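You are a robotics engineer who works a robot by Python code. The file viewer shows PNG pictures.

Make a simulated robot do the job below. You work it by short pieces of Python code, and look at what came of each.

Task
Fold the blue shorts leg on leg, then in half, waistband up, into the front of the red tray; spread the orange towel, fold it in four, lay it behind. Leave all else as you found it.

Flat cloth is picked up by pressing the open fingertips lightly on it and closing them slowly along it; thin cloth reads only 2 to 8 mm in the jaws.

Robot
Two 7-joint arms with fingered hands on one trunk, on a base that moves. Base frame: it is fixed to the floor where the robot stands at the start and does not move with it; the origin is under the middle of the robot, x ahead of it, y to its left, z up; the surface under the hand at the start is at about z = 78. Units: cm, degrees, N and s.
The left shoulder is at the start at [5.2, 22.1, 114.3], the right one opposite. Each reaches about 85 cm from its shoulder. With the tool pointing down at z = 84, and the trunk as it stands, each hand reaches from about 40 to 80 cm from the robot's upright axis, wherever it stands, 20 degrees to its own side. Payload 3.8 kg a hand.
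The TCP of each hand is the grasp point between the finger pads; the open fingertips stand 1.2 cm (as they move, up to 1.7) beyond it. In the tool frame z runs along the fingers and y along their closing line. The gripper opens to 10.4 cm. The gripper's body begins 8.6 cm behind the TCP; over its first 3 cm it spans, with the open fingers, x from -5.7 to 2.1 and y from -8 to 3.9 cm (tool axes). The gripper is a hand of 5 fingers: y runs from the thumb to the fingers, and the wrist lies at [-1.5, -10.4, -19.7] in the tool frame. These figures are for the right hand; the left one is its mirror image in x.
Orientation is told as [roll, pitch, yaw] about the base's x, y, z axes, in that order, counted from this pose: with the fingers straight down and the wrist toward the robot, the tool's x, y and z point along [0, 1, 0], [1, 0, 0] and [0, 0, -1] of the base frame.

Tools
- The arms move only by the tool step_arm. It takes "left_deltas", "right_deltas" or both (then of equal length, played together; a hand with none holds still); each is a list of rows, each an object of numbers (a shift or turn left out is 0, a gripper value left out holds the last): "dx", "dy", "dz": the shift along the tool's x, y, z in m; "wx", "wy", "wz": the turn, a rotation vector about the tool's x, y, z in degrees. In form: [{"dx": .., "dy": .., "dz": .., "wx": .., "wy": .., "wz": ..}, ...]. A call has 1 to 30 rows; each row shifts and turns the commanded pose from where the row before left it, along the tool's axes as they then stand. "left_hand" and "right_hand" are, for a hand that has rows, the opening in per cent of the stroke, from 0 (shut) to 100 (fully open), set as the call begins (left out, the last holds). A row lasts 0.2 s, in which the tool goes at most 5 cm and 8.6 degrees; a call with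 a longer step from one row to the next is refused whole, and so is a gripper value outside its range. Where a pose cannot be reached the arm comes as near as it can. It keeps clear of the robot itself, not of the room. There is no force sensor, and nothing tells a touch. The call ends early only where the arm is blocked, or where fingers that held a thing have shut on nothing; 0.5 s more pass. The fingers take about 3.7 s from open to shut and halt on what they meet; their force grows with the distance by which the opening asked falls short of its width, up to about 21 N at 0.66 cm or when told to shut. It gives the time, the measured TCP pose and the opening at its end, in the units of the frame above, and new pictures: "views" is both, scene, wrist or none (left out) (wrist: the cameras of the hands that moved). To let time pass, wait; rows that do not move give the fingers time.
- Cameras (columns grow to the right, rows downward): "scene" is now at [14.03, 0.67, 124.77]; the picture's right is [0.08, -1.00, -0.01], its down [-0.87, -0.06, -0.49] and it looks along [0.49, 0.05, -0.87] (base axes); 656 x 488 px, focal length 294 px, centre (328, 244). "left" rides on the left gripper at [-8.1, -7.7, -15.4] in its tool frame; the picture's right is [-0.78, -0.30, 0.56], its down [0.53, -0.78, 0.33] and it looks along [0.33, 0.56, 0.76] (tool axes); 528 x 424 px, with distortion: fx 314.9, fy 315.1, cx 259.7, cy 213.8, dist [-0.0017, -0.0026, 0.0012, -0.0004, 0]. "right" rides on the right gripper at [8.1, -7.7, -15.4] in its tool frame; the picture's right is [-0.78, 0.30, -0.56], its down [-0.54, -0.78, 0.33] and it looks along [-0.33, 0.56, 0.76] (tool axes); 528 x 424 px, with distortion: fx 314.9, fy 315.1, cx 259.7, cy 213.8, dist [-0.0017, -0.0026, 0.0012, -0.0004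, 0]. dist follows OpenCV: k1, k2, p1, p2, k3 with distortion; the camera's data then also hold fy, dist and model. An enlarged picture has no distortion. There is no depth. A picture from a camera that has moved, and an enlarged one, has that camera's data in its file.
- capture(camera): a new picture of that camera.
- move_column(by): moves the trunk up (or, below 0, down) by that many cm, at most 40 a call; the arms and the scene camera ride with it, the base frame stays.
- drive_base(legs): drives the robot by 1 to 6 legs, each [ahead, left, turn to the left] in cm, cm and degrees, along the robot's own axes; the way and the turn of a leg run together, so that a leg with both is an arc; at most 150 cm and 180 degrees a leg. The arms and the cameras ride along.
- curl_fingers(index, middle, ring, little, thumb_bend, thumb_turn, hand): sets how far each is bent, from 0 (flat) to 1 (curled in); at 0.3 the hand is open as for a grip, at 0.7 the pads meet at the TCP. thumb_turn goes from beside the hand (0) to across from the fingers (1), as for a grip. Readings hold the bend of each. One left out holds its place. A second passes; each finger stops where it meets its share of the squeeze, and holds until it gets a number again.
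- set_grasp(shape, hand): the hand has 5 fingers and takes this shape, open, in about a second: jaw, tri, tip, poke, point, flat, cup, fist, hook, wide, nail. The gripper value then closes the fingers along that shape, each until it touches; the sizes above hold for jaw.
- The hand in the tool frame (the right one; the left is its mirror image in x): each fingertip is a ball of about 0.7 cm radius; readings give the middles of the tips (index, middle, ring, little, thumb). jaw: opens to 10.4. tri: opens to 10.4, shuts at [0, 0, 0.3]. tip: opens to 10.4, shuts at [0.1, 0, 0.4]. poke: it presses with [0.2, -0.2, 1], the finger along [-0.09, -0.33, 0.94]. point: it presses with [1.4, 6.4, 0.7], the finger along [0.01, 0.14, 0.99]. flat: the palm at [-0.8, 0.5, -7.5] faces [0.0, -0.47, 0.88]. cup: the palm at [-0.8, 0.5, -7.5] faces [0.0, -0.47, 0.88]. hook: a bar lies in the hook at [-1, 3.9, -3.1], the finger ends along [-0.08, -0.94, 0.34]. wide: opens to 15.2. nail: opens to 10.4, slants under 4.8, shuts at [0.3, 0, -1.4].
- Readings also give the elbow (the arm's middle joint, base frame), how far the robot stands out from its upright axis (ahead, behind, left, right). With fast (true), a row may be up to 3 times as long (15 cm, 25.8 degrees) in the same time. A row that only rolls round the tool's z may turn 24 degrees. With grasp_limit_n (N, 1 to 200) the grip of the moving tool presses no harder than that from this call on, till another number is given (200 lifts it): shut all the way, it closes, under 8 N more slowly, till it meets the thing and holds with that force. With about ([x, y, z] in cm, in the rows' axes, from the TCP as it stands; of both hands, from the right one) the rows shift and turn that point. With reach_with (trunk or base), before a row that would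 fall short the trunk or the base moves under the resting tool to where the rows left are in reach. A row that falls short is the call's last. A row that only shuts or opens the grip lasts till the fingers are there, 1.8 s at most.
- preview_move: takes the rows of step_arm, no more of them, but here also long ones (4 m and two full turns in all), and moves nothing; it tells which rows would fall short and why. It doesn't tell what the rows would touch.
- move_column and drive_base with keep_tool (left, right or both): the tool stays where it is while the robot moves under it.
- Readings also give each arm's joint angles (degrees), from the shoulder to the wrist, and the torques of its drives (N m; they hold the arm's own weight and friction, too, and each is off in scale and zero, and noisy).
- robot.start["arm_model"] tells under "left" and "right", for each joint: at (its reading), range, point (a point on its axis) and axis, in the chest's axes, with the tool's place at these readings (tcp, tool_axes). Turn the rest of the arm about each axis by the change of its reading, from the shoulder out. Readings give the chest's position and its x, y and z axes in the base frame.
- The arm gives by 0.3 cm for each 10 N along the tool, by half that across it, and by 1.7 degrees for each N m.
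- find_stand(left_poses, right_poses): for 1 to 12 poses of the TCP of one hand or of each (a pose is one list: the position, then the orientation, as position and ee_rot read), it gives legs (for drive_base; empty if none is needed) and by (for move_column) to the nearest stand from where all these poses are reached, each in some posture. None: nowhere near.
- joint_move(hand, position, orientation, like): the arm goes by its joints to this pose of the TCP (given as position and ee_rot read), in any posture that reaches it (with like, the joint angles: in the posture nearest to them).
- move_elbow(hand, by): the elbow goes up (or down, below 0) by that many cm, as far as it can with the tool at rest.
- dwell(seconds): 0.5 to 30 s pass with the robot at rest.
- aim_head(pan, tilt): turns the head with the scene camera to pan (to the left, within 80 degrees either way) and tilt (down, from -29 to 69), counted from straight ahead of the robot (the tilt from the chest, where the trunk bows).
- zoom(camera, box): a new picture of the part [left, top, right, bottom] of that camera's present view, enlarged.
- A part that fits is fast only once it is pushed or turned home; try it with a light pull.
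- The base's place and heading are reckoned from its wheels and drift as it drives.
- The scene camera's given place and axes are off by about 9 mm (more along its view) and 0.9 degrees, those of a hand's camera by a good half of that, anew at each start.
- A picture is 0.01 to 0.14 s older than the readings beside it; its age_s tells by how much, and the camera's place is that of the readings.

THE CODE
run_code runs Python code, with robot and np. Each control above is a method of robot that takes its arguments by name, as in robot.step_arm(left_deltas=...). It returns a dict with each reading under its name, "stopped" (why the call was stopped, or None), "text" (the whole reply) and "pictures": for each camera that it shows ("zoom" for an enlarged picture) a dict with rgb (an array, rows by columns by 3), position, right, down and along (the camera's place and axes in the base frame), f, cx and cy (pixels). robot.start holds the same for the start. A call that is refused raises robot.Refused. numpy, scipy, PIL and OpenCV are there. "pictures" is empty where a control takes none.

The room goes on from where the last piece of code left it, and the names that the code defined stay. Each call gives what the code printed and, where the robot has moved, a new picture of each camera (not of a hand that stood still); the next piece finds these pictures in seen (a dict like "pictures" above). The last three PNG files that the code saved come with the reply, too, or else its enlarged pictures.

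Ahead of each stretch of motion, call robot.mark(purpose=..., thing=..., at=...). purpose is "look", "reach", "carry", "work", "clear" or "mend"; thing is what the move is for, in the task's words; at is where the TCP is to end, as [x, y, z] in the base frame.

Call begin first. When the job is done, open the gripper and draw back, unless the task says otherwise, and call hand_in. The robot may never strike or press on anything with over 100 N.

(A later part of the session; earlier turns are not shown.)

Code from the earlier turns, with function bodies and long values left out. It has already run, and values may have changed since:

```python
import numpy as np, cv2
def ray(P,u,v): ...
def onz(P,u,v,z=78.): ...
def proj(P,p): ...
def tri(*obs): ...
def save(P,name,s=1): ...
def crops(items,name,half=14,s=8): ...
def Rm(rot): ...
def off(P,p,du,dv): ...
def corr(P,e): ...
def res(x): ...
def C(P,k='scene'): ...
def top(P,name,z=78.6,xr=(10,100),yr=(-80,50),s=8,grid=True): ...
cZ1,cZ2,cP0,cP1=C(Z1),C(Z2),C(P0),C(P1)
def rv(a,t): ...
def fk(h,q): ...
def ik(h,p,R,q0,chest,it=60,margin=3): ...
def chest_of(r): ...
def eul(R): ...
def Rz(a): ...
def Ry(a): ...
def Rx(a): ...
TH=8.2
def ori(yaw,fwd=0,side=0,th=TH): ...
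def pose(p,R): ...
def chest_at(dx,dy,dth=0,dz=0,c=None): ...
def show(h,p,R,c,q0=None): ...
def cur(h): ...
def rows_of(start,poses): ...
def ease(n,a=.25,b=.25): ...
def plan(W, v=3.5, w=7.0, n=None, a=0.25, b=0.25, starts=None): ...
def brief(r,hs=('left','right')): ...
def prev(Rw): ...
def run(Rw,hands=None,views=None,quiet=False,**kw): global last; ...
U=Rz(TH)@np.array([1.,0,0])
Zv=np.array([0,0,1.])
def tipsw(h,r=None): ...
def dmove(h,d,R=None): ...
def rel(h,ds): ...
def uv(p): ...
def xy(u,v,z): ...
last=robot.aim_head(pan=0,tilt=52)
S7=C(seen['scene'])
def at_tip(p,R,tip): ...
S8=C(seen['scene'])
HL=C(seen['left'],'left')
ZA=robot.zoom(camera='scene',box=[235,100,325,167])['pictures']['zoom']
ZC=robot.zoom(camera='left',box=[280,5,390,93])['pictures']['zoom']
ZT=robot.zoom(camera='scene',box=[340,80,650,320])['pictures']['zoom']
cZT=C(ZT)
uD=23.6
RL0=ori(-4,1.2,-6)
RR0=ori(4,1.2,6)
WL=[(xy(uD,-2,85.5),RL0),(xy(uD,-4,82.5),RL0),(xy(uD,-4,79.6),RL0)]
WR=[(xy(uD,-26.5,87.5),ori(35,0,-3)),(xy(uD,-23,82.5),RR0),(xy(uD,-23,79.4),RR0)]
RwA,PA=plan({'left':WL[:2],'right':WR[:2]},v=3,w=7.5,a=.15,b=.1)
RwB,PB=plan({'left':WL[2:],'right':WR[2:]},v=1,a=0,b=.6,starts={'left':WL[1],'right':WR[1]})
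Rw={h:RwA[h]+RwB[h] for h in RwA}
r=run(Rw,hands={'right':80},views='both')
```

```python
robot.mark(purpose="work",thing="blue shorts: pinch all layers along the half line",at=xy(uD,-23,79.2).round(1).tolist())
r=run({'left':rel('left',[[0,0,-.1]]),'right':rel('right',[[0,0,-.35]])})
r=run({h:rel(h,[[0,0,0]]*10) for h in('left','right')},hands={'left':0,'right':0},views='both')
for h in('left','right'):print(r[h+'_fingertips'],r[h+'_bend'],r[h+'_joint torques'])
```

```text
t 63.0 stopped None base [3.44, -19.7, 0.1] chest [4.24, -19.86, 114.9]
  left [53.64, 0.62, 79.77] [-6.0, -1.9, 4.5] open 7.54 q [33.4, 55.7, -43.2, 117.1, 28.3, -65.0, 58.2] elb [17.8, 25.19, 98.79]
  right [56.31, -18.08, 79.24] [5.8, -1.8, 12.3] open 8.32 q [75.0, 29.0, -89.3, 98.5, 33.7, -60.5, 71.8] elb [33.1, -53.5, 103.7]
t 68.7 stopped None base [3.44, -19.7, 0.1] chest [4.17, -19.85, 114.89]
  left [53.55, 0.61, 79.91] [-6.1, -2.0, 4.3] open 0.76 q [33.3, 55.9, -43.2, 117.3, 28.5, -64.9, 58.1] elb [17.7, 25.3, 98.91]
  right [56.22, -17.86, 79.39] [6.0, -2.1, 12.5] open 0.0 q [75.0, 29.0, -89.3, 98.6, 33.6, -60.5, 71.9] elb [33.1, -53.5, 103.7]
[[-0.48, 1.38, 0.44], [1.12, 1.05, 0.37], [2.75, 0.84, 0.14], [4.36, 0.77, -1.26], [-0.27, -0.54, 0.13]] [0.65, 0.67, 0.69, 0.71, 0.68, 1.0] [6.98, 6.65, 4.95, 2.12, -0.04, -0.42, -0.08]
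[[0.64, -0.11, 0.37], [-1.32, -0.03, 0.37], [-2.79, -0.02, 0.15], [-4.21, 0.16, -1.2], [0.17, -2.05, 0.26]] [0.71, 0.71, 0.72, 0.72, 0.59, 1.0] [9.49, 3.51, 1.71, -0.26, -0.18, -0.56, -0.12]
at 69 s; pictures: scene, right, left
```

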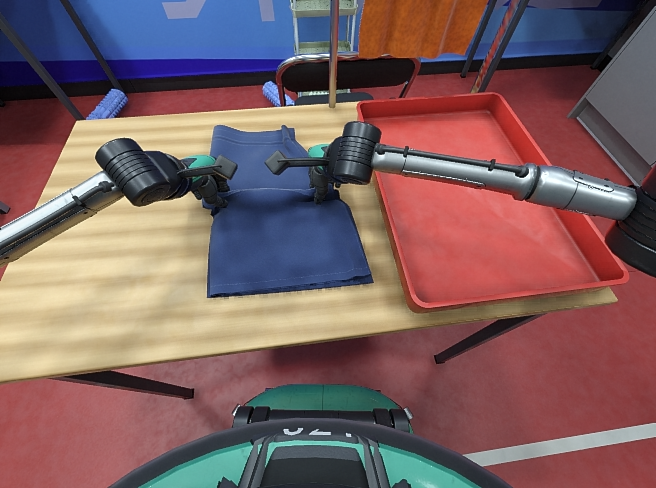

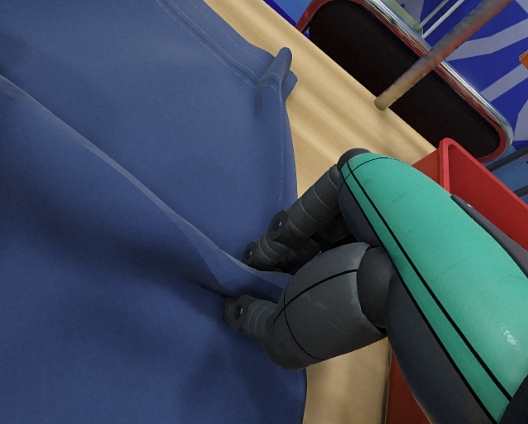

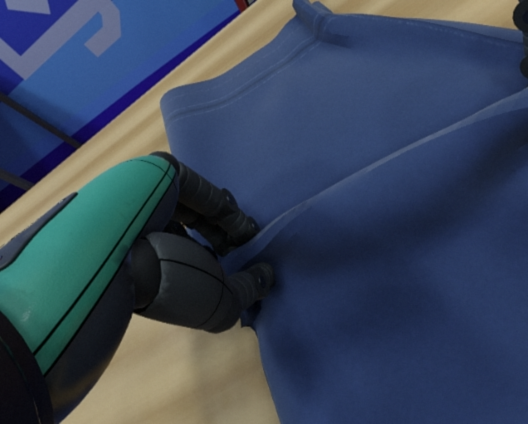

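```python
robot.mark(purpose="carry",thing="blue shorts, folded in half, to the front of the red tray",at=xy(4,-60,82).round(1).tolist())
WL=[(xy(uD,-4,85),RL0),(xy(uD,-4,107),ori(-4,6,-6))]
WR=[(xy(uD,-23,85),RR0),(xy(uD,-23,107),ori(4,6,6))]
Rw,P=plan({'left':WL,'right':WR},v=2.4,a=.35,b=.3)
prev(Rw)
r=run(Rw,views='both')
```

```text
16 rows: every row is in reach
left fingertips at the last pose, as now bent (base frame): [[55.2, 0.2, 106.4], [54.8, 1.8, 106.3], [54.4, 3.5, 106.4], [54.0, 5.1, 107.5], [53.3, 0.3, 106.5]]
right fingertips at the last pose, as now bent (base frame): [[56.3, -17.6, 106.4], [56.8, -19.4, 106.1], [57.1, -20.9, 106.2], [57.5, -22.4, 107.4], [54.4, -18.4, 106.1]]
t 72.4 stopped None base [3.44, -19.7, 0.1] chest [4.26, -19.86, 114.98]
  left [53.83, 0.69, 106.56] [-5.4, -5.8, 4.9] open 0.33 q [64.1, 52.6, -31.4, 123.6, 52.4, -97.8, 52.2] elb [25.19, 24.6, 105.9]
  right [56.53, -18.13, 106.58] [5.3, -6.1, 11.4] open 0.0 q [98.4, 29.5, -73.0, 105.8, 58.2, -82.7, 64.3] elb [35.11, -53.81, 115.4]
at 72 s; pictures: scene, right, left
```

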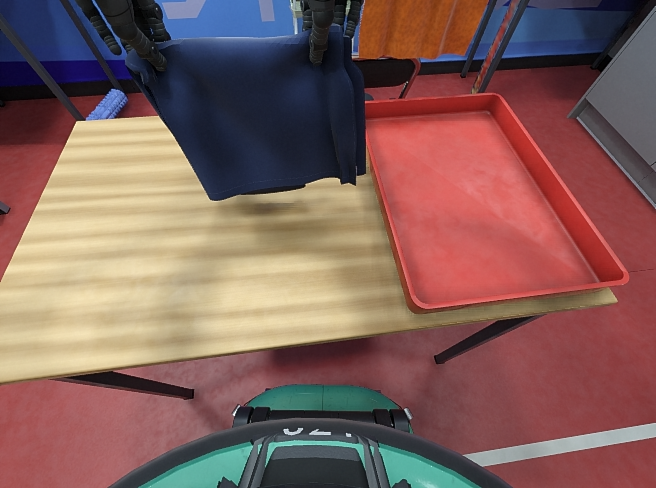

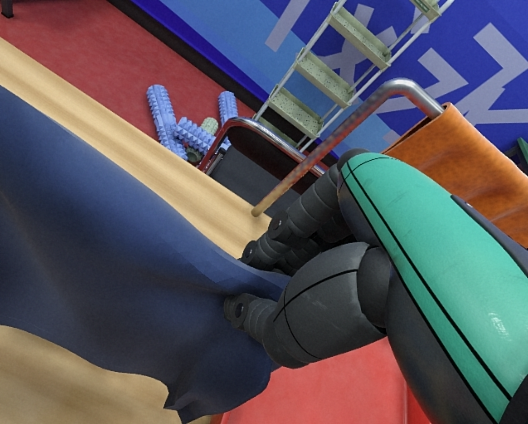

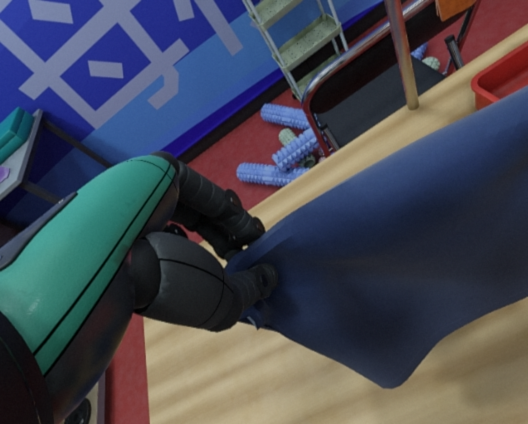

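```python
S9=C(seen['scene']);HL=C(seen['left'],'left');HR=C(seen['right'],'right')
def onu(P,u_,v_,u0):
    d=ray(P,u_,v_);t=(u0-uv(P['position'])[0])/(d@U);return P['position']+t*d
for q in((213,200),(305,186),(357,184),(366,172),(280,193)): print(q,uv(onu(S9,*q,22)).round(1))
print(uv(tri((S9,213,200),(HL,392,388))[0]).round(1))
save(robot.zoom(camera='scene',box=[110,10,390,220])['pictures']['zoom'],'a.png',1.5)
for ue in (4.5,8,12):
    Rw,P=plan({'left':[(xy(20,-4,98),RL0),(xy(ue,-4,82),ori(-4,5,-6))],'right':[(xy(20,-23,98),RR0),(xy(ue,-23,82),ori(4,5,6))]},v=2.4)
    prev(Rw)
    for h in P: show(h,*P[h][-1],chest_of(last),last[h+'_joint angles'])
```

```text
(213, 200) [22.  -3.  82.3]
(305, 186) [ 22.  -20.3  83.9]
(357, 184) [ 22.  -30.2  83.2]
(366, 172) [ 22.  -31.6  86.3]
(280, 193) [ 22.  -15.5  82.6]
[17.9 -5.1 87.1]
17 rows: left hand would fall short: row 10, 11, 12, 13, 14, 15, 16, 17 (row 10: joint 4 at its end (1 is at the shoulder); short by 0.4 cm and 0.0 degrees; the last pose is in reach with the trunk moved by 10.0 cm; with reach_with the robot looks for a place from which the rows are in reach)
left fingertips at the last pose, as now bent (base frame): [[36.0, -2.7, 81.7], [35.7, -0.9, 81.5], [34.9, 0.8, 81.7], [34.7, 2.3, 82.8], [34.2, -2.5, 81.9]]
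right fingertips at the last pose, as now bent (base frame): [[37.2, -20.2, 81.8], [37.6, -22.0, 81.5], [37.9, -23.5, 81.7], [38.3, -25.0, 82.8], [35.3, -21.0, 81.6]]
left [34.7 -2.  82. ] e 6.19 [ 50.  73. -78. 141.  20. -68.  85.] elbow [ 16.  29. 106.] wrist [29.  0. 99.]
right [ 37.4 -20.8  82. ] e 0.01 [  72.   42. -100.  139.   14.  -82.   94.] elbow [ 29. -59. 104.] wrist [ 26. -27. 100.]
16 rows: left hand would fall short: row 11, 12, 13, 14, 15, 16 (row 11: joint 4 at its end (1 is at the shoulder); short by 1.7 cm and 0.0 degrees; the last pose is in reach with the trunk moved by 5.0 cm; with reach_with the robot looks for a place from which the rows are in reach)
left fingertips at the last pose, as now bent (base frame): [[39.5, -2.2, 81.7], [39.1, -0.4, 81.5], [38.4, 1.3, 81.7], [38.1, 2.8, 82.9], [37.6, -2.0, 81.9]]
right fingertips at the last pose, as now bent (base frame): [[40.7, -19.7, 81.8], [41.1, -21.5, 81.5], [41.4, -23.0, 81.6], [41.8, -24.5, 82.8], [38.8, -20.5, 81.6]]
left [38.1 -1.5 82. ] e 3.7 [ 38.  73. -64. 141.  19. -67.  82.] elbow [ 15.  30. 106.] wrist [30.  1. 99.]
right [ 40.8 -20.3  82. ] e 0.0 [ 73.  41. -97. 134.  18. -78.  91.] elbow [ 30. -59. 104.] wrist [ 30. -26. 100.]
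15 rows: every row is in reach
left fingertips at the last pose, as now bent (base frame): [[43.4, -1.7, 81.7], [43.1, 0.2, 81.5], [42.4, 1.9, 81.7], [42.1, 3.4, 82.9], [41.6, -1.4, 81.9]]
right fingertips at the last pose, as now bent (base frame): [[44.6, -19.1, 81.8], [45.0, -21.0, 81.5], [45.3, -22.5, 81.6], [45.7, -24.0, 82.8], [42.8, -19.9, 81.6]]
left [42.1 -0.9 82. ] e 0.75 [ 23.  71. -45. 141.  17. -68.  77.] elbow [ 13.  29. 104.] wrist [ 30.   2. 100.]
right [ 44.8 -19.8  82. ] e 0.01 [ 74.  39. -95. 127.  21. -74.  87.] elbow [ 30. -58. 104.] wrist [ 34. -26. 100.]
at 76 s; pictures: scene, a.png
```

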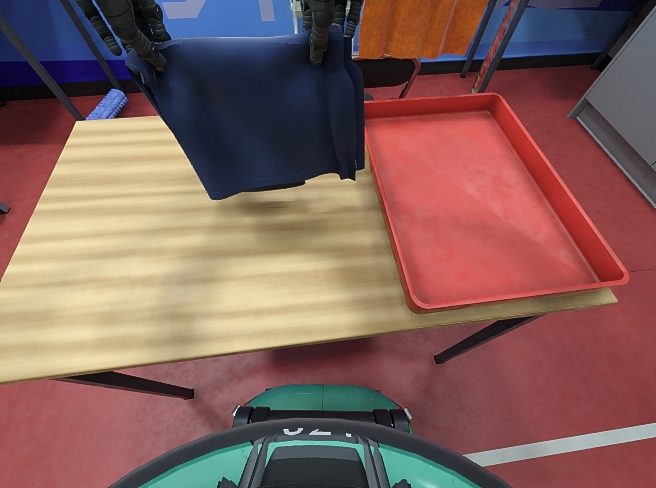

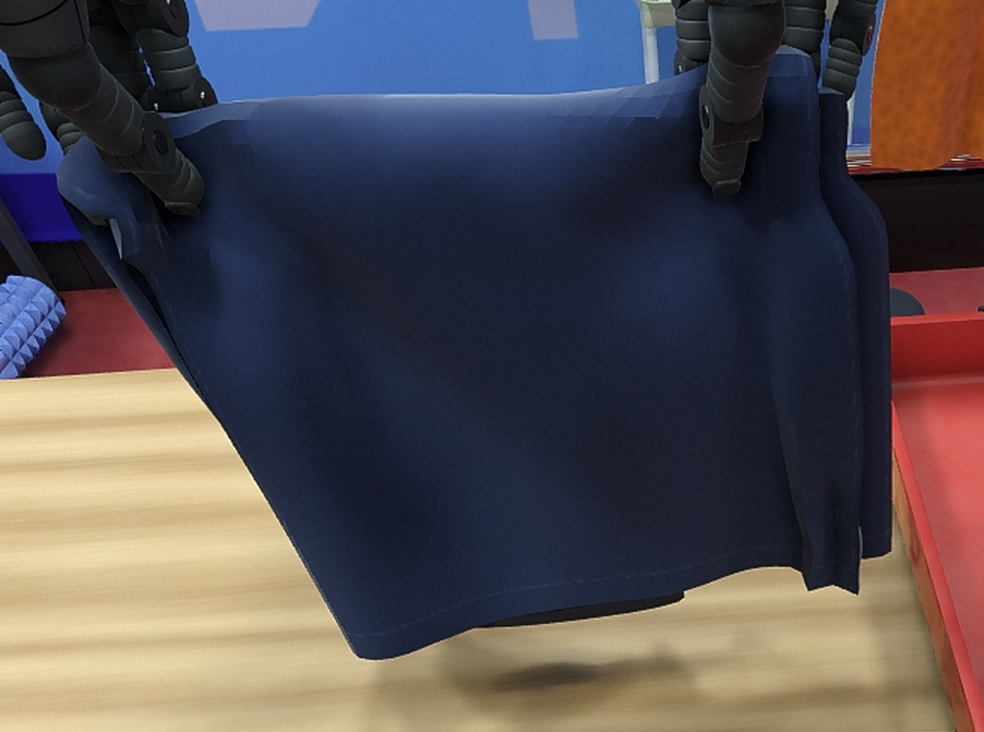

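```python
for n,q,u0 in (('bar L',(160,105),53.7),('bar R',(490,81),53.7),('tow TL',(192,78),53.7),('tow TR',(473,65),53.7),('tow BR',(447,322),52.3),('tow B',(340,347),52.3),('postL',(125,280),53.7),('postR',(505,220),53.7)):
    print(n,uv(onu(cZ1,*q,u0)).round(1))
for n,q in (('BL',(359,57)),('BR',(462,53))): print(n,uv(onu(S7,*q,52.3)).round(1))
print('BR tri',uv(tri((S7,462,53),(cZ1,447,322),(cP0,592,51))[0]).round(1))
print('TL tri',uv(tri((HR,449,103),(cZ1,192,78))[0]).round(1))
print('postL base',uv(onz(S7,332,107,78.3)).round(1))
print(uv(np.r_[last['robot x, y, heading'][:2],0]))
```

```text
bar L [ 53.7 -33.9 110.9]
bar R [ 53.7 -64.2 110.9]
tow TL [ 53.7 -36.4 112.6]
tow TR [ 53.7 -62.1 112.3]
tow BR [ 52.3 -60.3  89.4]
tow B [ 52.3 -48.   89.6]
postL [ 53.7 -29.7  98.8]
postR [ 53.7 -67.8  98. ]
BL [ 52.3 -35.3  90.4]
BR [ 52.3 -59.4  90. ]
BR tri [ 47.4 -56.4  92.4]
TL tri [ 52.3 -35.8 112.9]
postL base [ 52.7 -29.6  78.3]
[-28.93724262 -17.0469965    0.        ]
at 76 s; pictures: none, as the robot has not moved
```

```python
last=robot.move_column(by=5);brief(last);print(last['chest axes'],last['trunk travel left (down, up)'])
last=robot.drive_base(legs=[[3.6,-33.2,8.1]]);brief(last)
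print(uv(np.r_[last['robot x, y, heading'][:2],0]),uv(cur('left')[0]),uv(cur('right')[0]))
S10=C(last['pictures']['scene'])
top(S10,'a.png',z=83,xr=(15,95),yr=(-85,5),s=9)
```

```text
t 79.2 stopped None base [3.44, -19.7, 0.1] chest [2.84, -19.86, 120.02]
  left [53.93, 0.66, 111.43] [-5.4, -6.1, 5.0] open 0.33 q [56.2, 44.5, -25.1, 120.8, 45.2, -101.5, 46.3] elb [25.21, 21.8, 108.1]
  right [56.62, -18.18, 111.45] [5.3, -6.0, 11.4] open 0.0 q [76.4, 19.7, -51.9, 102.6, 42.4, -94.4, 51.2] elb [34.1, -49.59, 112.29]
[[0.9958, 0.0017, -0.092], [-0.0018, 1.0, -0.0001], [0.092, 0.0003, 0.9958]] [-27.2, 18.5]
t 81.9 stopped None base [8.71, -52.6, 8.1] chest [8.55, -52.51, 120.0]
  left [56.27, -25.1, 111.55] [-5.4, -6.2, 13.0] open 0.33 q [56.2, 44.5, -25.1, 120.9, 45.3, -101.5, 46.3] elb [24.89, -7.98, 108.1]
  right [61.64, -43.34, 111.55] [5.3, -6.1, 19.4] open 0.0 q [76.5, 19.7, -52.0, 102.5, 42.4, -94.4, 51.2] elb [43.71, -77.41, 112.28]
[-28.4136138  -50.36228897   0.        ] [ 22.58243942 -29.92687471 111.55      ] [ 25.29598603 -48.74631054 111.55      ]
at 82 s; pictures: scene, right, left, a.png
```

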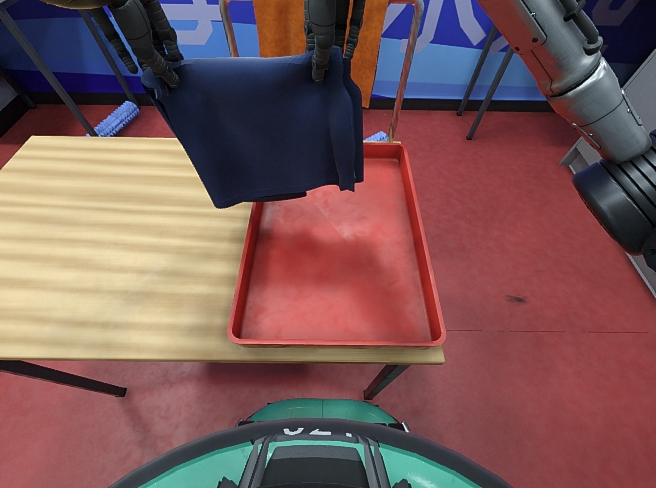

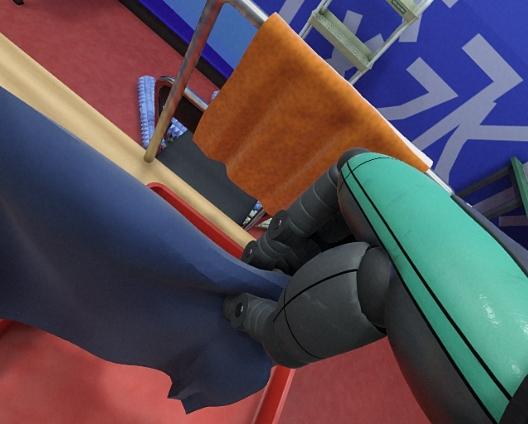

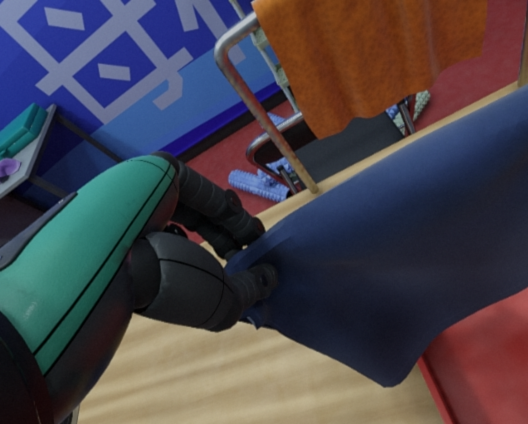

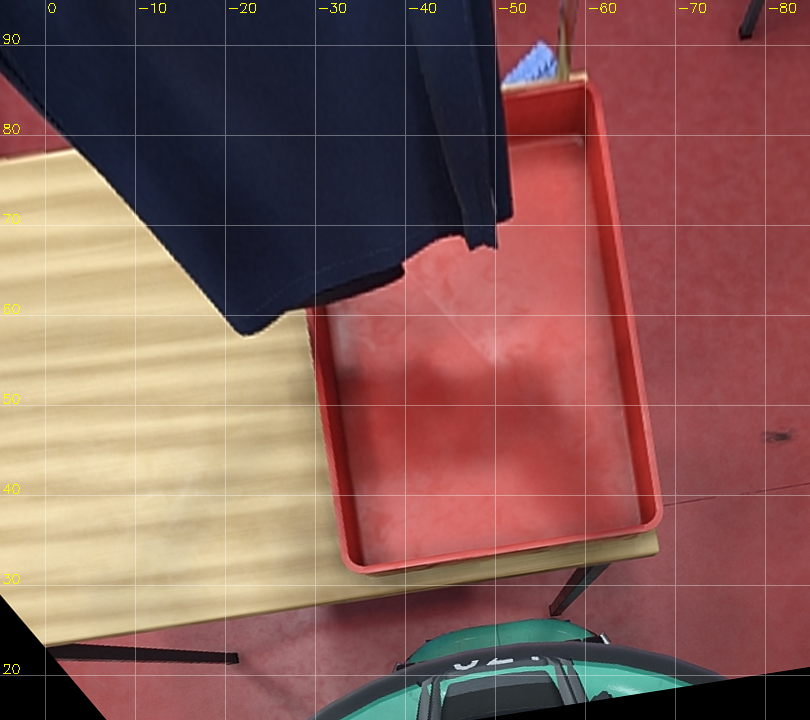

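```python
for n,(u_,v_,z) in dict(Lo=(229,325,83),Ro=(445,325,83),Fo=(335,346,83),Ro2=(412,170,83),Bo=(385,143,83),fl=(243,325,78.7),fr=(431,322,78.7)).items(): print(n,uv(onz(S10,u_,v_,z)).round(1))
vL,vR=-41.0,-60.0
def both(u_,z,f,dv=0): return (xy(u_,vL+dv,z),ori(-4,f,-6)),(xy(u_,vR+dv,z),ori(4,f,6))
seq=[both(30,107,4,1.5),both(34,102.3,2),both(28.5,98,2),both(16.5,91,4),both(5,81.8,7)]
Rw,P=plan({'left':[x[0] for x in seq],'right':[x[1] for x in seq]},v=2.5,a=.15,b=.2)
prev(Rw)
```

```text
Lo [ -0.6 -34.5  83. ]
Ro [  0.1 -70.6  83. ]
Fo [ -3.7 -52.1  83. ]
Ro2 [ 37.5 -70.4  83. ]
Bo [ 47.3 -64.9  83. ]
fl [  0.9 -35.6  78.7]
fr [  2.  -69.9  78.7]
26 rows: every row is in reach
left fingertips at the last pose, as now bent (base frame): [[41.7, -39.2, 81.6], [41.4, -37.3, 81.4], [40.6, -35.7, 81.5], [40.3, -34.2, 82.7], [39.8, -38.9, 81.7]]
right fingertips at the last pose, as now bent (base frame): [[43.0, -56.7, 81.6], [43.3, -58.5, 81.3], [43.7, -60.0, 81.5], [44.0, -61.5, 82.7], [41.1, -57.5, 81.3]]
at 84 s; pictures: scene
```

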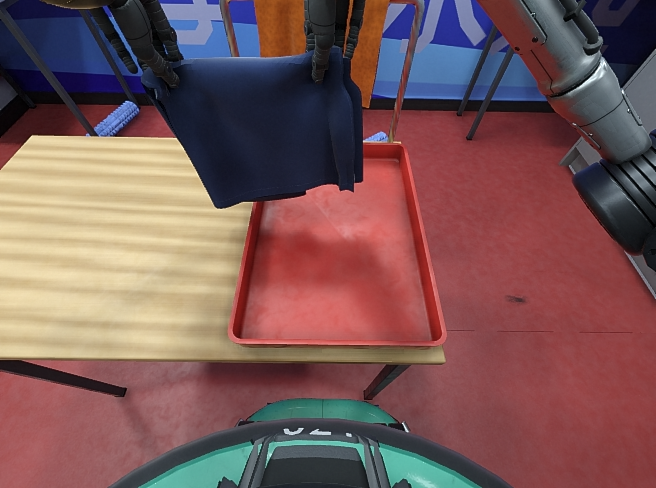

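```python
vL,vR=-41.15,-60.15
seq=[both(31,107,4,.2),both(34,102.3,2),both(28.5,98,2),both(16.5,91,4),both(5,81.8,7)]
Rw,P=plan({'left':[x[0] for x in seq],'right':[x[1] for x in seq]},v=2.3,a=.15,b=.2)
print(len(Rw['left']))
r=run(Rw,views='both')
save(robot.zoom(camera='scene',box=[200,160,470,360])['pictures']['zoom'],'a.png',1.5)
```

```text
29
t 90.1 stopped None base [8.71, -52.59, 8.1] chest [8.44, -52.39, 120.02]
  left [40.42, -38.65, 81.84] [-5.9, -7.5, 5.0] open 0.34 q [11.3, 51.7, -56.7, 138.8, -8.4, -72.1, 72.5] elb [9.89, -8.3, 99.89]
  right [43.06, -57.41, 81.89] [5.8, -7.1, 11.8] open 0.0 q [21.6, 57.0, -66.1, 139.3, -5.6, -71.5, 79.0] elb [24.99, -95.59, 102.6]
at 90 s; pictures: scene, right, left, a.png
```

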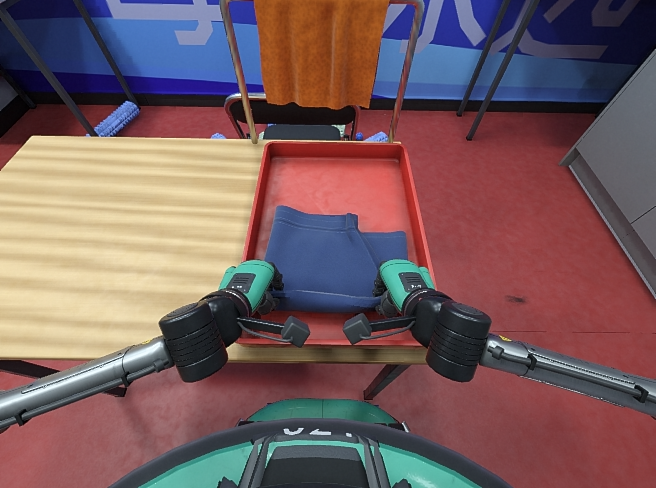

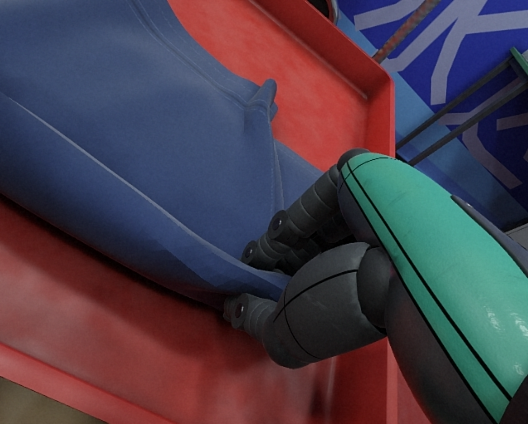

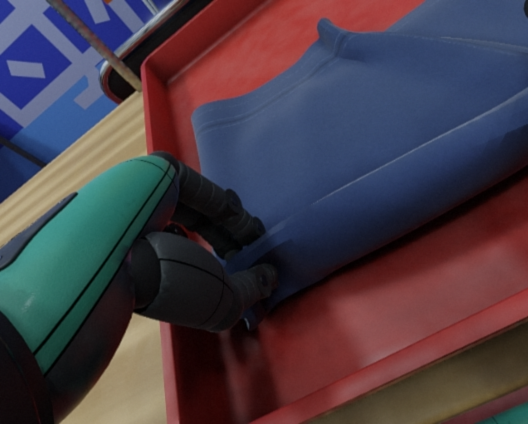

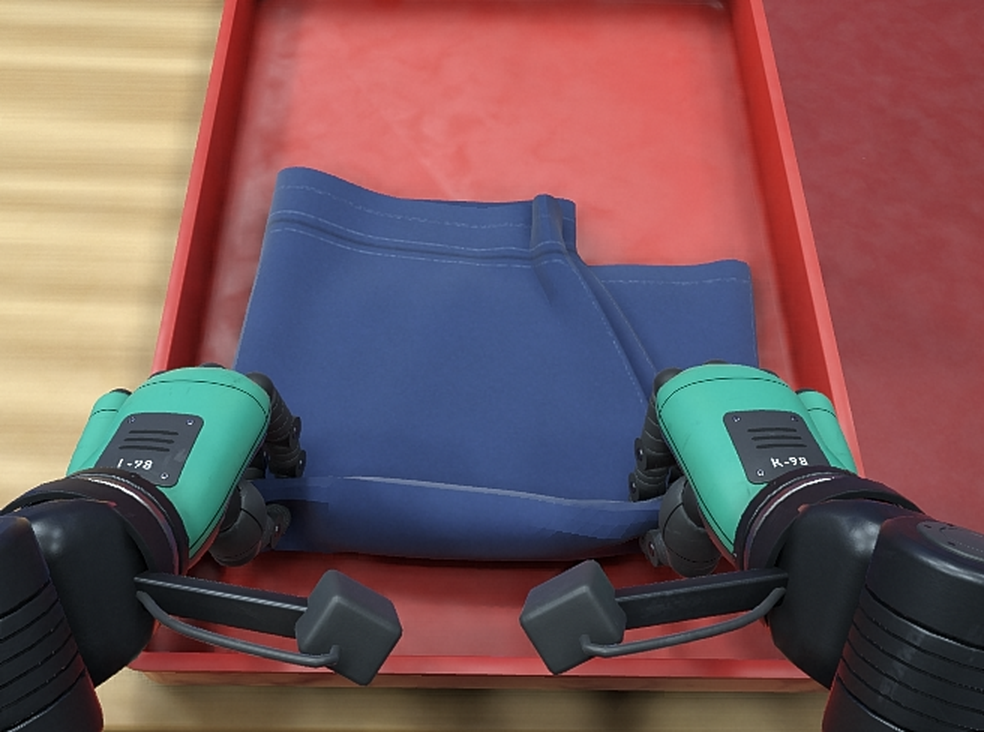

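```python
S11=C(seen['scene']);HL=C(seen['left'],'left');HR=C(seen['right'],'right')
ZA=C(robot.zoom(camera='scene',box=[200,160,470,360])['pictures']['zoom'])
for n,(u_,v_,z) in dict(hemR=(750,262,79.3),hemM=(600,266,79.3),wr=(575,203,80),wm=(430,200,80),wc=(290,168,80.3),left=(240,360,80),bulge=(450,560,80),ridge=(450,485,83.5)).items(): print(n,uv(onz(ZA,u_/1.5,v_/1.5,z)).round(1))
print('wc',uv(tri((ZA,285/1.5,170/1.5),(HL,193,110))[0]).round(1),'ear',uv(tri((ZA,543/1.5,195/1.5),(HL,323,19),(HR,271,80))[0]).round(1))
save(robot.zoom(camera='left',box=[150,200,370,377])['pictures']['zoom'],'a.png')
save(robot.zoom(camera='right',box=[0,60,330,325])['pictures']['zoom'],'b.png')
```

```text
hemR [ 22.1 -67.7  79.3]
hemM [ 21.6 -58.6  79.3]
wr [ 25.8 -57.2  80. ]
wm [ 25.8 -48.3  80. ]
wc [ 27.9 -39.5  80.3]
left [ 14.1 -38.1  80. ]
bulge [  2.8 -50.   80. ]
ridge [  5.3 -50.   83.5]
wc [ 26.2 -40.   82.2] ear [ 24.3 -55.1  82.2]
at 90 s; pictures: a.png, b.png
```

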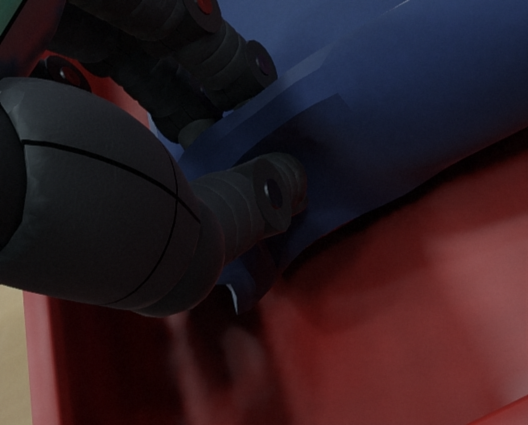

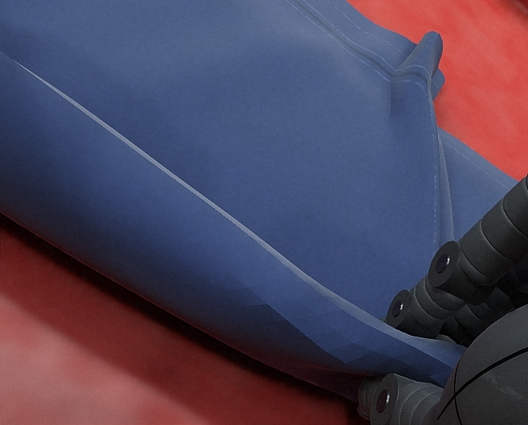

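```python
seq=[both(3.4,81.5,0)]
Rw1,P=plan({'left':[x[0] for x in seq],'right':[x[1] for x in seq]},n=4)
prev(Rw1)
seq2=[both(2,82.3,-9),both(.3,85,-18),both(2,91,-20)]
st_={'left':seq[0][0],'right':seq[0][1]}
RwA,P=plan({'left':[seq2[0][0]],'right':[seq2[0][1]]},n=6,a=.3,b=0,starts=st_)
RwB,P=plan({'left':[x[0] for x in seq2[1:]],'right':[x[1] for x in seq2[1:]]},v=1.5,w=4,a=.3,b=.3,starts={'left':seq2[0][0],'right':seq2[0][1]})
Rw2={h:RwA[h]+RwB[h] for h in RwA}
prev({h:Rw1[h]+Rw2[h] for h in Rw1})
```

```text
4 rows: every row is in reach
left fingertips at the last pose, as now bent (base frame): [[40.2, -39.7, 81.1], [39.8, -37.8, 80.9], [39.1, -36.1, 81.1], [39.0, -34.6, 82.3], [38.3, -39.4, 81.5]]
right fingertips at the last pose, as now bent (base frame): [[41.5, -57.2, 81.2], [41.9, -59.0, 80.9], [42.2, -60.5, 81.1], [42.7, -61.9, 82.2], [39.6, -58.0, 81.2]]
19 rows: every row is in reach
left fingertips at the last pose, as now bent (base frame): [[38.6, -40.0, 90.2], [38.2, -38.1, 90.1], [37.7, -36.4, 90.4], [38.0, -34.8, 91.5], [37.0, -39.6, 91.2]]
right fingertips at the last pose, as now bent (base frame): [[40.0, -57.3, 90.7], [40.3, -59.2, 90.4], [40.7, -60.7, 90.5], [41.6, -62.0, 91.5], [38.2, -58.2, 91.3]]
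at 90 s; pictures: scene
```

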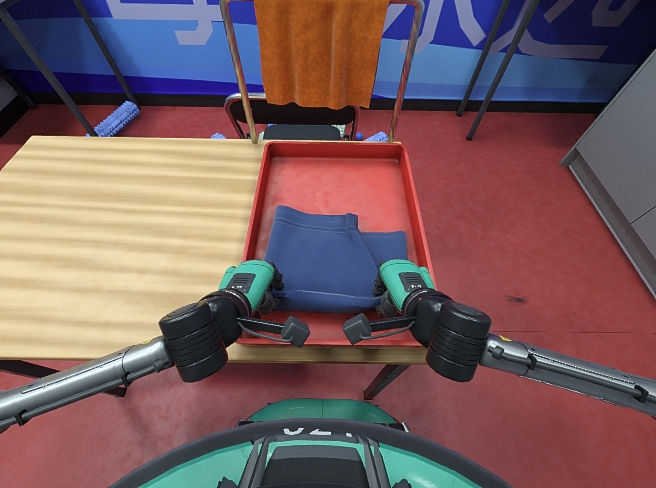

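```python
r=run(Rw1)
robot.mark(purpose="clear",thing="blue shorts",at=seq2[-1][1][0].round(1).tolist())
r=run(Rw2,hands={'left':35,'right':35},views='both')
save(robot.zoom(camera='scene',box=[200,160,470,360])['pictures']['zoom'],'a.png',1.5)
```

```text
t 91.4 stopped None base [8.71, -52.59, 8.1] chest [8.46, -52.39, 120.01]
  left [38.95, -38.93, 81.54] [-5.9, -0.2, 4.1] open 0.34 q [13.0, 51.1, -55.2, 139.3, 1.8, -75.9, 69.0] elb [10.59, -8.31, 99.9]
  right [41.67, -57.81, 81.48] [5.9, -0.8, 11.8] open 0.0 q [22.6, 57.1, -64.8, 139.9, 2.9, -73.8, 76.7] elb [25.29, -95.59, 102.81]
t 94.8 stopped None base [8.71, -52.59, 8.1] chest [8.47, -52.39, 119.98]
  left [37.53, -39.14, 90.97] [-7.8, 19.4, 2.0] open 3.93 q [28.8, 44.5, -42.3, 141.7, 42.2, -101.3, 63.1] elb [17.39, -9.6, 100.19]
  right [40.2, -57.98, 90.9] [7.5, 18.9, 14.1] open 3.83 q [38.4, 53.6, -51.2, 142.7, 47.8, -93.6, 68.8] elb [30.59, -93.89, 104.62]
at 95 s; pictures: scene, right, left, a.png
```

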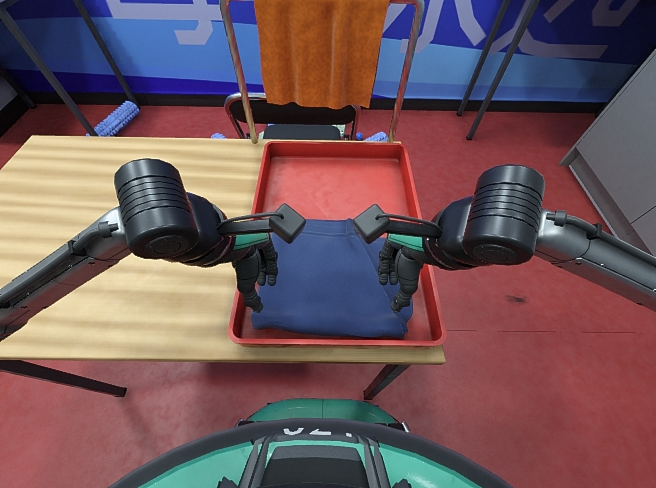

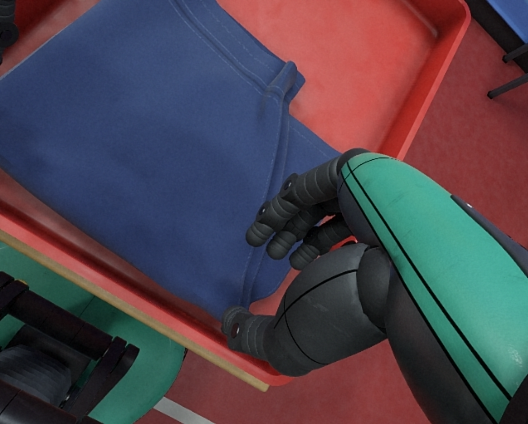

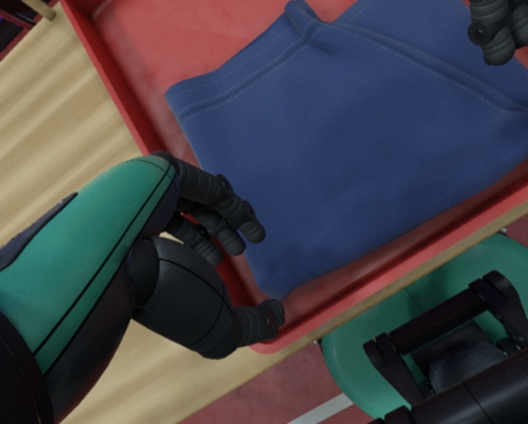

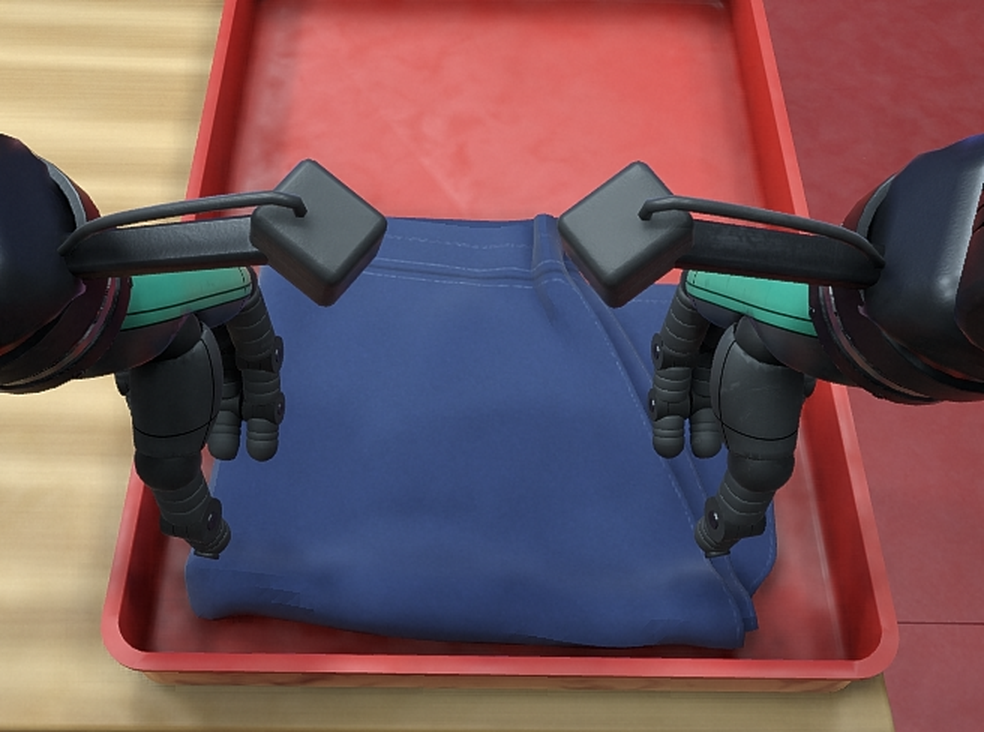

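```python
S12=C(seen['scene']);HL=C(seen['left'],'left');HR=C(seen['right'],'right')
print('ear',uv(tri((HL,297,1),(HR,291,62),(S12,349,219.5))[0]).round(1),'ear base',uv(tri((HL,308,42),(HR,272,92))[0]).round(1))
ZR2=robot.zoom(camera='right',box=[230,40,340,128])['pictures']['zoom'];save(ZR2,'a.png')
robot.mark(purpose="look",thing="orange towel",at=cur('right')[0].round(1).tolist())
last=robot.aim_head(pan=0,tilt=28)
S13=C(last['pictures']['scene'])
ZW=C(robot.zoom(camera='scene',box=[215,110,435,300])['pictures']['zoom']);save(ZW,'b.png',1.5)
```

```text
ear [ 19.9 -54.8  85.5] ear base [ 20.6 -55.1  79.1]
at 96 s; pictures: scene, a.png, b.png
```

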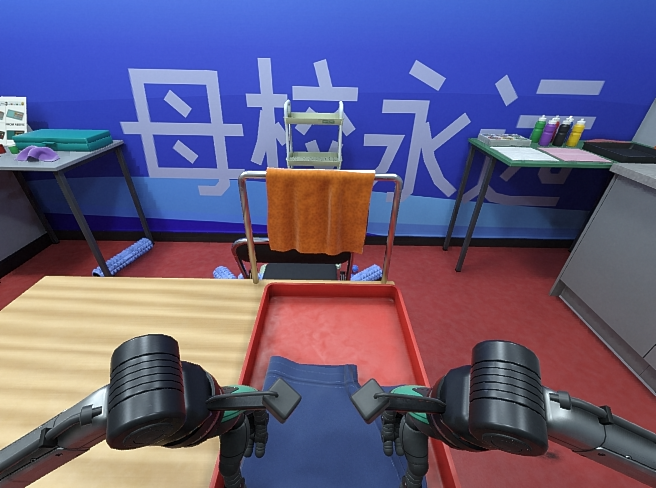

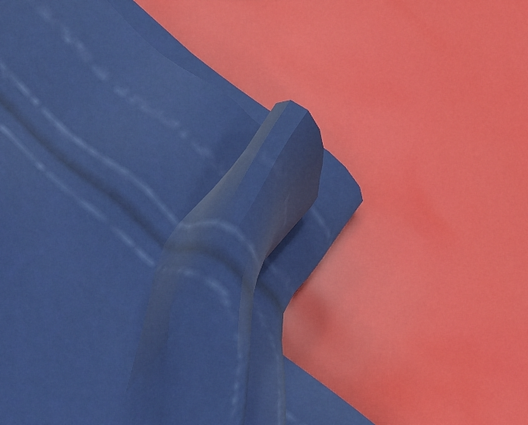

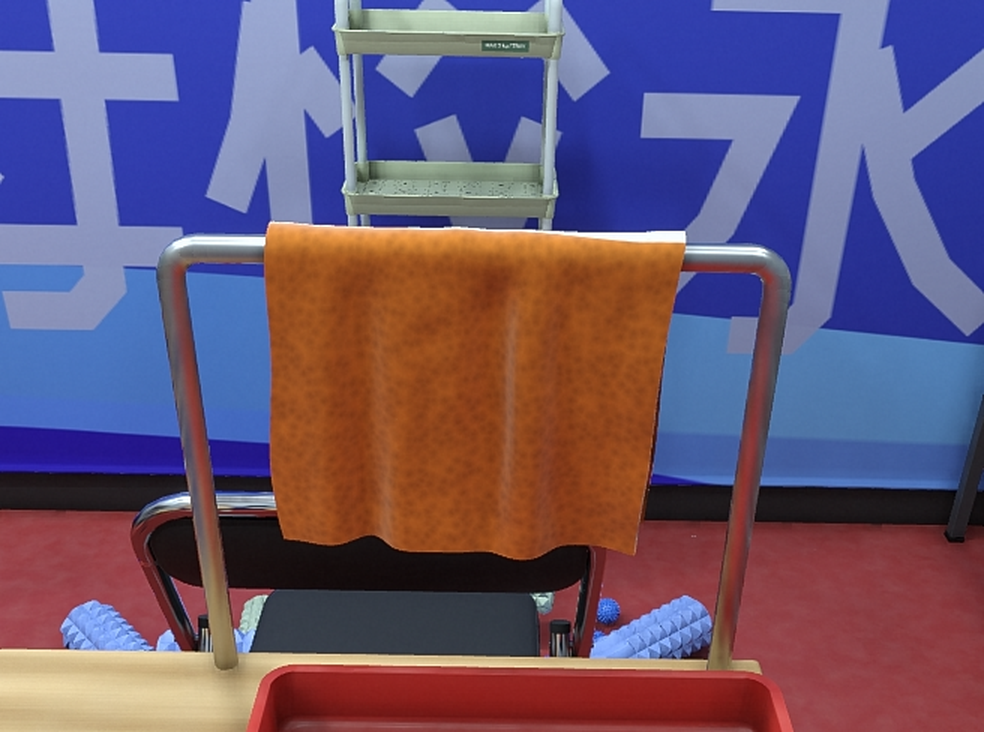

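```python
for n,o in dict(BL=[(ZW,283/1.5,540/1.5),(S7,359,57)],BR=[(ZW,635/1.5,555/1.5),(S7,462,53),(cZ1,447,322)],TL=[(ZW,268/1.5,224/1.5),(cZ1,192,78)],TR=[(ZW,685/1.5,232/1.5),(cZ1,473,65)],pL=[(ZW,225/1.5,667/1.5),(S7,332,107)]).items():
    t=tri(*o);print(n,uv(t[0]).round(1),t[1])
print(uv(onz(ZW,225/1.5,665/1.5,78.3)),uv(onz(ZW,719/1.5,668/1.5,78.3)))
for q in((283,540),(635,555),(200,250),(740,257)): print(uv(onu(ZW,q[0]/1.5,q[1]/1.5,52)).round(1))
def shake(h,a,pitch=0):
    sg=1 if h=='right' else -1
    a=np.radians(a);z=np.array([np.cos(a),sg*np.sin(a),0]);y=np.array([np.sin(a),-sg*np.cos(a),0])
    return Rz(TH)@Ry(pitch)@np.array([np.cross(y,z),y,z]).T
c=chest_of(last);qs={h:last[h+'_joint angles'] for h in('left','right')}
for h,v_ in(('left',-38),('right',-58)):
    q=qs[h]
    for p,R in[(xy(25,v_,90),ori(35*(1 if h=='right' else -1),10)),(xy(40,v_,93),shake(h,35,20)),(xy(51,v_,92.5),shake(h,35)),(xy(35,v_,115),shake(h,35,20)),(xy(22,v_,134),shake(h,35,30)),(xy(42,v_,126),shake(h,35,40)),(xy(25,v_,103),shake(h,35,65)),(xy(4,v_,81),shake(h,35,90))]:
        q=show(h,p,R,c,q)
```

```text
BL [ 51.8 -35.3  90.6] [0.1 0.1]
BR [ 52.4 -60.   89.6] [0.25 0.53 0.29]
TL [ 53.  -36.1 112.7] [0.02 0.02]
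TR [ 52.8 -61.4 112.6] [0.15 0.15]
pL [ 52.5 -29.6  78.3] [0.14 0.14]
[ 52.52130873 -29.65408657  78.3       ] [ 53.27596769 -67.62656869  78.3       ]
[ 52.  -35.2  90.3]
[ 52.  -60.1  89.6]
[ 52.  -32.  111.3]
[ 52.  -64.7 111.6]
left [ 59.8 -32.7  90. ] e 0.0 [ 40.  45. -44. 110.  42. -59.  12.] elbow [ 21.  -9. 103.] wrist [ 48. -27. 108.]
left [ 74.7 -30.6  93. ] e 0.0 [ 22. -10.  -2.  89. -17. -36.  97.] elbow [ 21. -34.  93.] wrist [ 53. -31.  99.]
left [ 85.5 -29.   92.5] e 0.01 [ 52. -16.  31.  33. -35.  15.  91.] elbow [ 32. -33. 102.] wrist [ 63. -29.  91.]
left [ 69.7 -31.3 115. ] e 0.0 [ 36.  -7.  -8. 114. -13. -75.  95.] elbow [ 27. -32.  96.] wrist [ 48. -32. 121.]
left [ 56.8 -33.2 134. ] e 3.32 [  63.  -20.   -5.  124.  -25. -112.   82.] elbow [ 35. -37. 107.] wrist [ 37. -33. 140.]
left [ 76.6 -30.3 126. ] e 0.0 [ 77. -16.   7.  75. -20. -95.  87.] elbow [ 38. -34. 114.] wrist [ 58. -30. 139.]
left [ 59.8 -32.7 103. ] e 1.76 [  33.  -20.   -2.  114.  -24. -112.   82.] elbow [ 26. -38.  97.] wrist [ 48. -32. 121.]
left [ 39.  -35.7  81. ] e 0.38 [ -10.  -20.   -7.  129.  -25. -112.   81.] elbow [  6. -41.  93.] wrist [ 37. -33. 103.]
right [ 62.7 -52.5  90. ] e 0.0 [ 50.  43. -57. 109.  39. -58.  22.] elbow [ 35. -89. 104.] wrist [ 53. -61. 108.]
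right [ 77.5 -50.4  93. ] e 0.0 [ 24.  -6. -13.  86. -26. -39. 113.] elbow [ 27. -68.  93.] wrist [ 57. -56.  99.]
right [ 88.4 -48.8  92.5] e 0.01 [ 56. -19.  38.  25. -29.  20.  76.] elbow [ 38. -63. 104.] wrist [ 67. -55.  91.]
right [ 72.6 -51.1 115. ] e 0.0 [ 34. -20.  -8. 111. -24. -72.  91.] elbow [ 30. -61.  97.] wrist [ 52. -57. 121.]
right [ 59.7 -53.  134. ] e 3.29 [  62.  -20.  -12.  121.  -25. -112.   89.] elbow [ 38. -60. 107.] wrist [ 41. -59. 140.]
right [ 79.5 -50.1 126. ] e 0.0 [ 78. -17.   2.  72. -19. -95.  93.] elbow [ 42. -61. 114.] wrist [ 62. -55. 139.]
right [ 62.7 -52.5 103. ] e 1.76 [  33.  -20.   -8.  112.  -23. -112.   89.] elbow [ 29. -61.  97.] wrist [ 52. -57. 121.]
right [ 41.9 -55.5  81. ] e 0.35 [ -10.  -20.  -14.  126.  -27. -112.   88.] elbow [ 10. -64.  93.] wrist [ 40. -59. 103.]
at 96 s; pictures: none, as the robot has not moved
```

```python
def toolrot(R,ax,deg): return R@rv(np.eye(3)[ax],np.radians(deg))
RP=ori(0,-20,0);RPl=Rz(-35)@RP;RPr=Rz(50)@RP
print(RPr.round(2))
fl=[.25,2.6,.42];fr=[-.25,2.6,.42]
WL=[at_tip(xy(15,-41,86),Rz(-25)@RP,fl),at_tip(xy(19.5,-41,81.6),RPl,fl),at_tip(xy(19.5,-41,80.2),RPl,fl)]
WR=[at_tip(xy(16,-54,87),Rz(35)@RP,fr),at_tip(xy(21.8,-51,82),RPr,fr),at_tip(xy(21.8,-51.8,80.5),RPr,fr)]
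RwA,PA=plan({'left':WL,'right':WR},v=3,w=7,a=.15,b=.35)
WL2=[WL[-1]]*2;WR2=[at_tip(xy(22,-56,80.4),RPr,fr),at_tip(xy(22.2,-59.5,80.5),RPr,fr)]
RwB,PB=plan({'left':WL2,'right':WR2},v=1.2,a=.15,b=.15,starts={'left':WL[-1],'right':WR[-1]})
prev({h:RwA[h]+RwB[h] for h in RwA})
print(uv(WL[-1][0]),uv(WR[-1][0]))
```

```text
[[-0.85  0.5  -0.18]
 [ 0.53  0.8  -0.29]
 [ 0.   -0.34 -0.94]]
18 rows: every row is in reach
left fingertips at the last pose, as now bent (base frame): [[54.4, -37.3, 80.2], [55.1, -35.8, 80.2], [56.0, -34.4, 80.6], [57.3, -33.3, 81.6], [50.3, -34.6, 82.2]]
right fingertips at the last pose, as now bent (base frame): [[59.3, -54.0, 80.5], [60.8, -54.9, 80.5], [62.3, -55.6, 80.9], [63.8, -55.9, 81.9], [57.3, -58.5, 82.4]]
[ 17.47292288 -39.88581897  81.48392327] [ 20.13036513 -53.4008624   81.78392327]
at 96 s; pictures: scene
```

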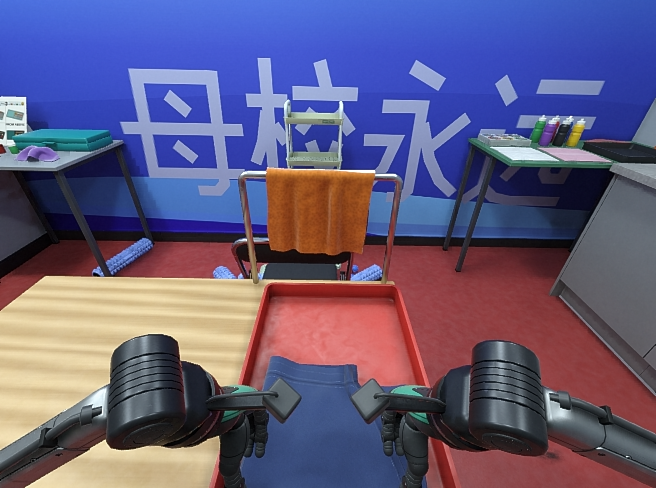

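```python
robot.mark(purpose="work",thing="blue shorts: smooth the waistband corner",at=WR2[-1][0].round(1).tolist())
r=run({h:RwA[h]+RwB[h] for h in RwA},views='both')
keep=r['pictures']
save(keep['right'],'a.png');save(keep['left'],'b.png')
GL=shake('left',30,15);GR=shake('right',32,15)
ML=xy(51.8,-37.5,93.0);MR=xy(52.2,-57.8,92.2)
TL=ML-GL[:,2]*.35;TR=MR-GR[:,2]*.35
WL=[(cur('left')[0]+[1,.3,6],Rz(-32)@ori(0,-10)),(TL-GL[:,2]*15+Zv*1,shake('left',25,40)),(TL-GL[:,2]*7,GL)]
WR=[(cur('right')[0]+[1,-1,6],Rz(45)@ori(0,-10)),(TR-GR[:,2]*15+Zv*1,shake('right',25,40)),(TR-GR[:,2]*7,GR)]
Rw,P=plan({'left':WL,'right':WR},v=4,w=8,a=.1,b=.2)
prev(Rw)
for h in P:
    print(h,[ (uv(p).round(0).tolist()) for p,R in P[h][::4]])
```

```text
t 100.1 stopped None base [8.71, -52.59, 8.1] chest [8.47, -52.39, 120.0]
  left [52.57, -35.75, 81.47] [0.1, 20.2, -27.1] open 3.92 q [43.1, 33.5, -52.0, 100.1, 45.6, -82.4, 13.5] elb [24.31, -13.49, 100.6]
  right [58.68, -56.17, 81.71] [0.0, 20.2, 58.1] open 3.83 q [54.5, 34.4, -61.6, 90.8, 58.3, -75.7, -2.9] elb [37.63, -85.1, 104.09]
25 rows: every row is in reach
left fingertips at the last pose, as now bent (base frame): [[81.1, -23.5, 94.7], [80.6, -23.5, 93.1], [79.9, -23.3, 91.5], [78.5, -22.8, 90.3], [78.9, -28.2, 94.9]]
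right fingertips at the last pose, as now bent (base frame): [[86.2, -54.9, 94.0], [85.8, -55.0, 92.3], [85.1, -55.4, 90.8], [84.0, -56.3, 89.6], [82.7, -51.0, 94.1]]
left [[18.0, -40.0, 83.0], [20.0, -39.0, 90.0], [25.0, -36.0, 94.0], [29.0, -32.0, 96.0], [35.0, -30.0, 97.0], [41.0, -31.0, 97.0], [46.0, -34.0, 95.0]]
right [[21.0, -61.0, 83.0], [23.0, -63.0, 90.0], [27.0, -64.0, 93.0], [31.0, -65.0, 95.0], [36.0, -65.0, 96.0], [42.0, -65.0, 96.0], [46.0, -62.0, 94.0]]
at 100 s; pictures: scene, right, left, a.png, b.png
```

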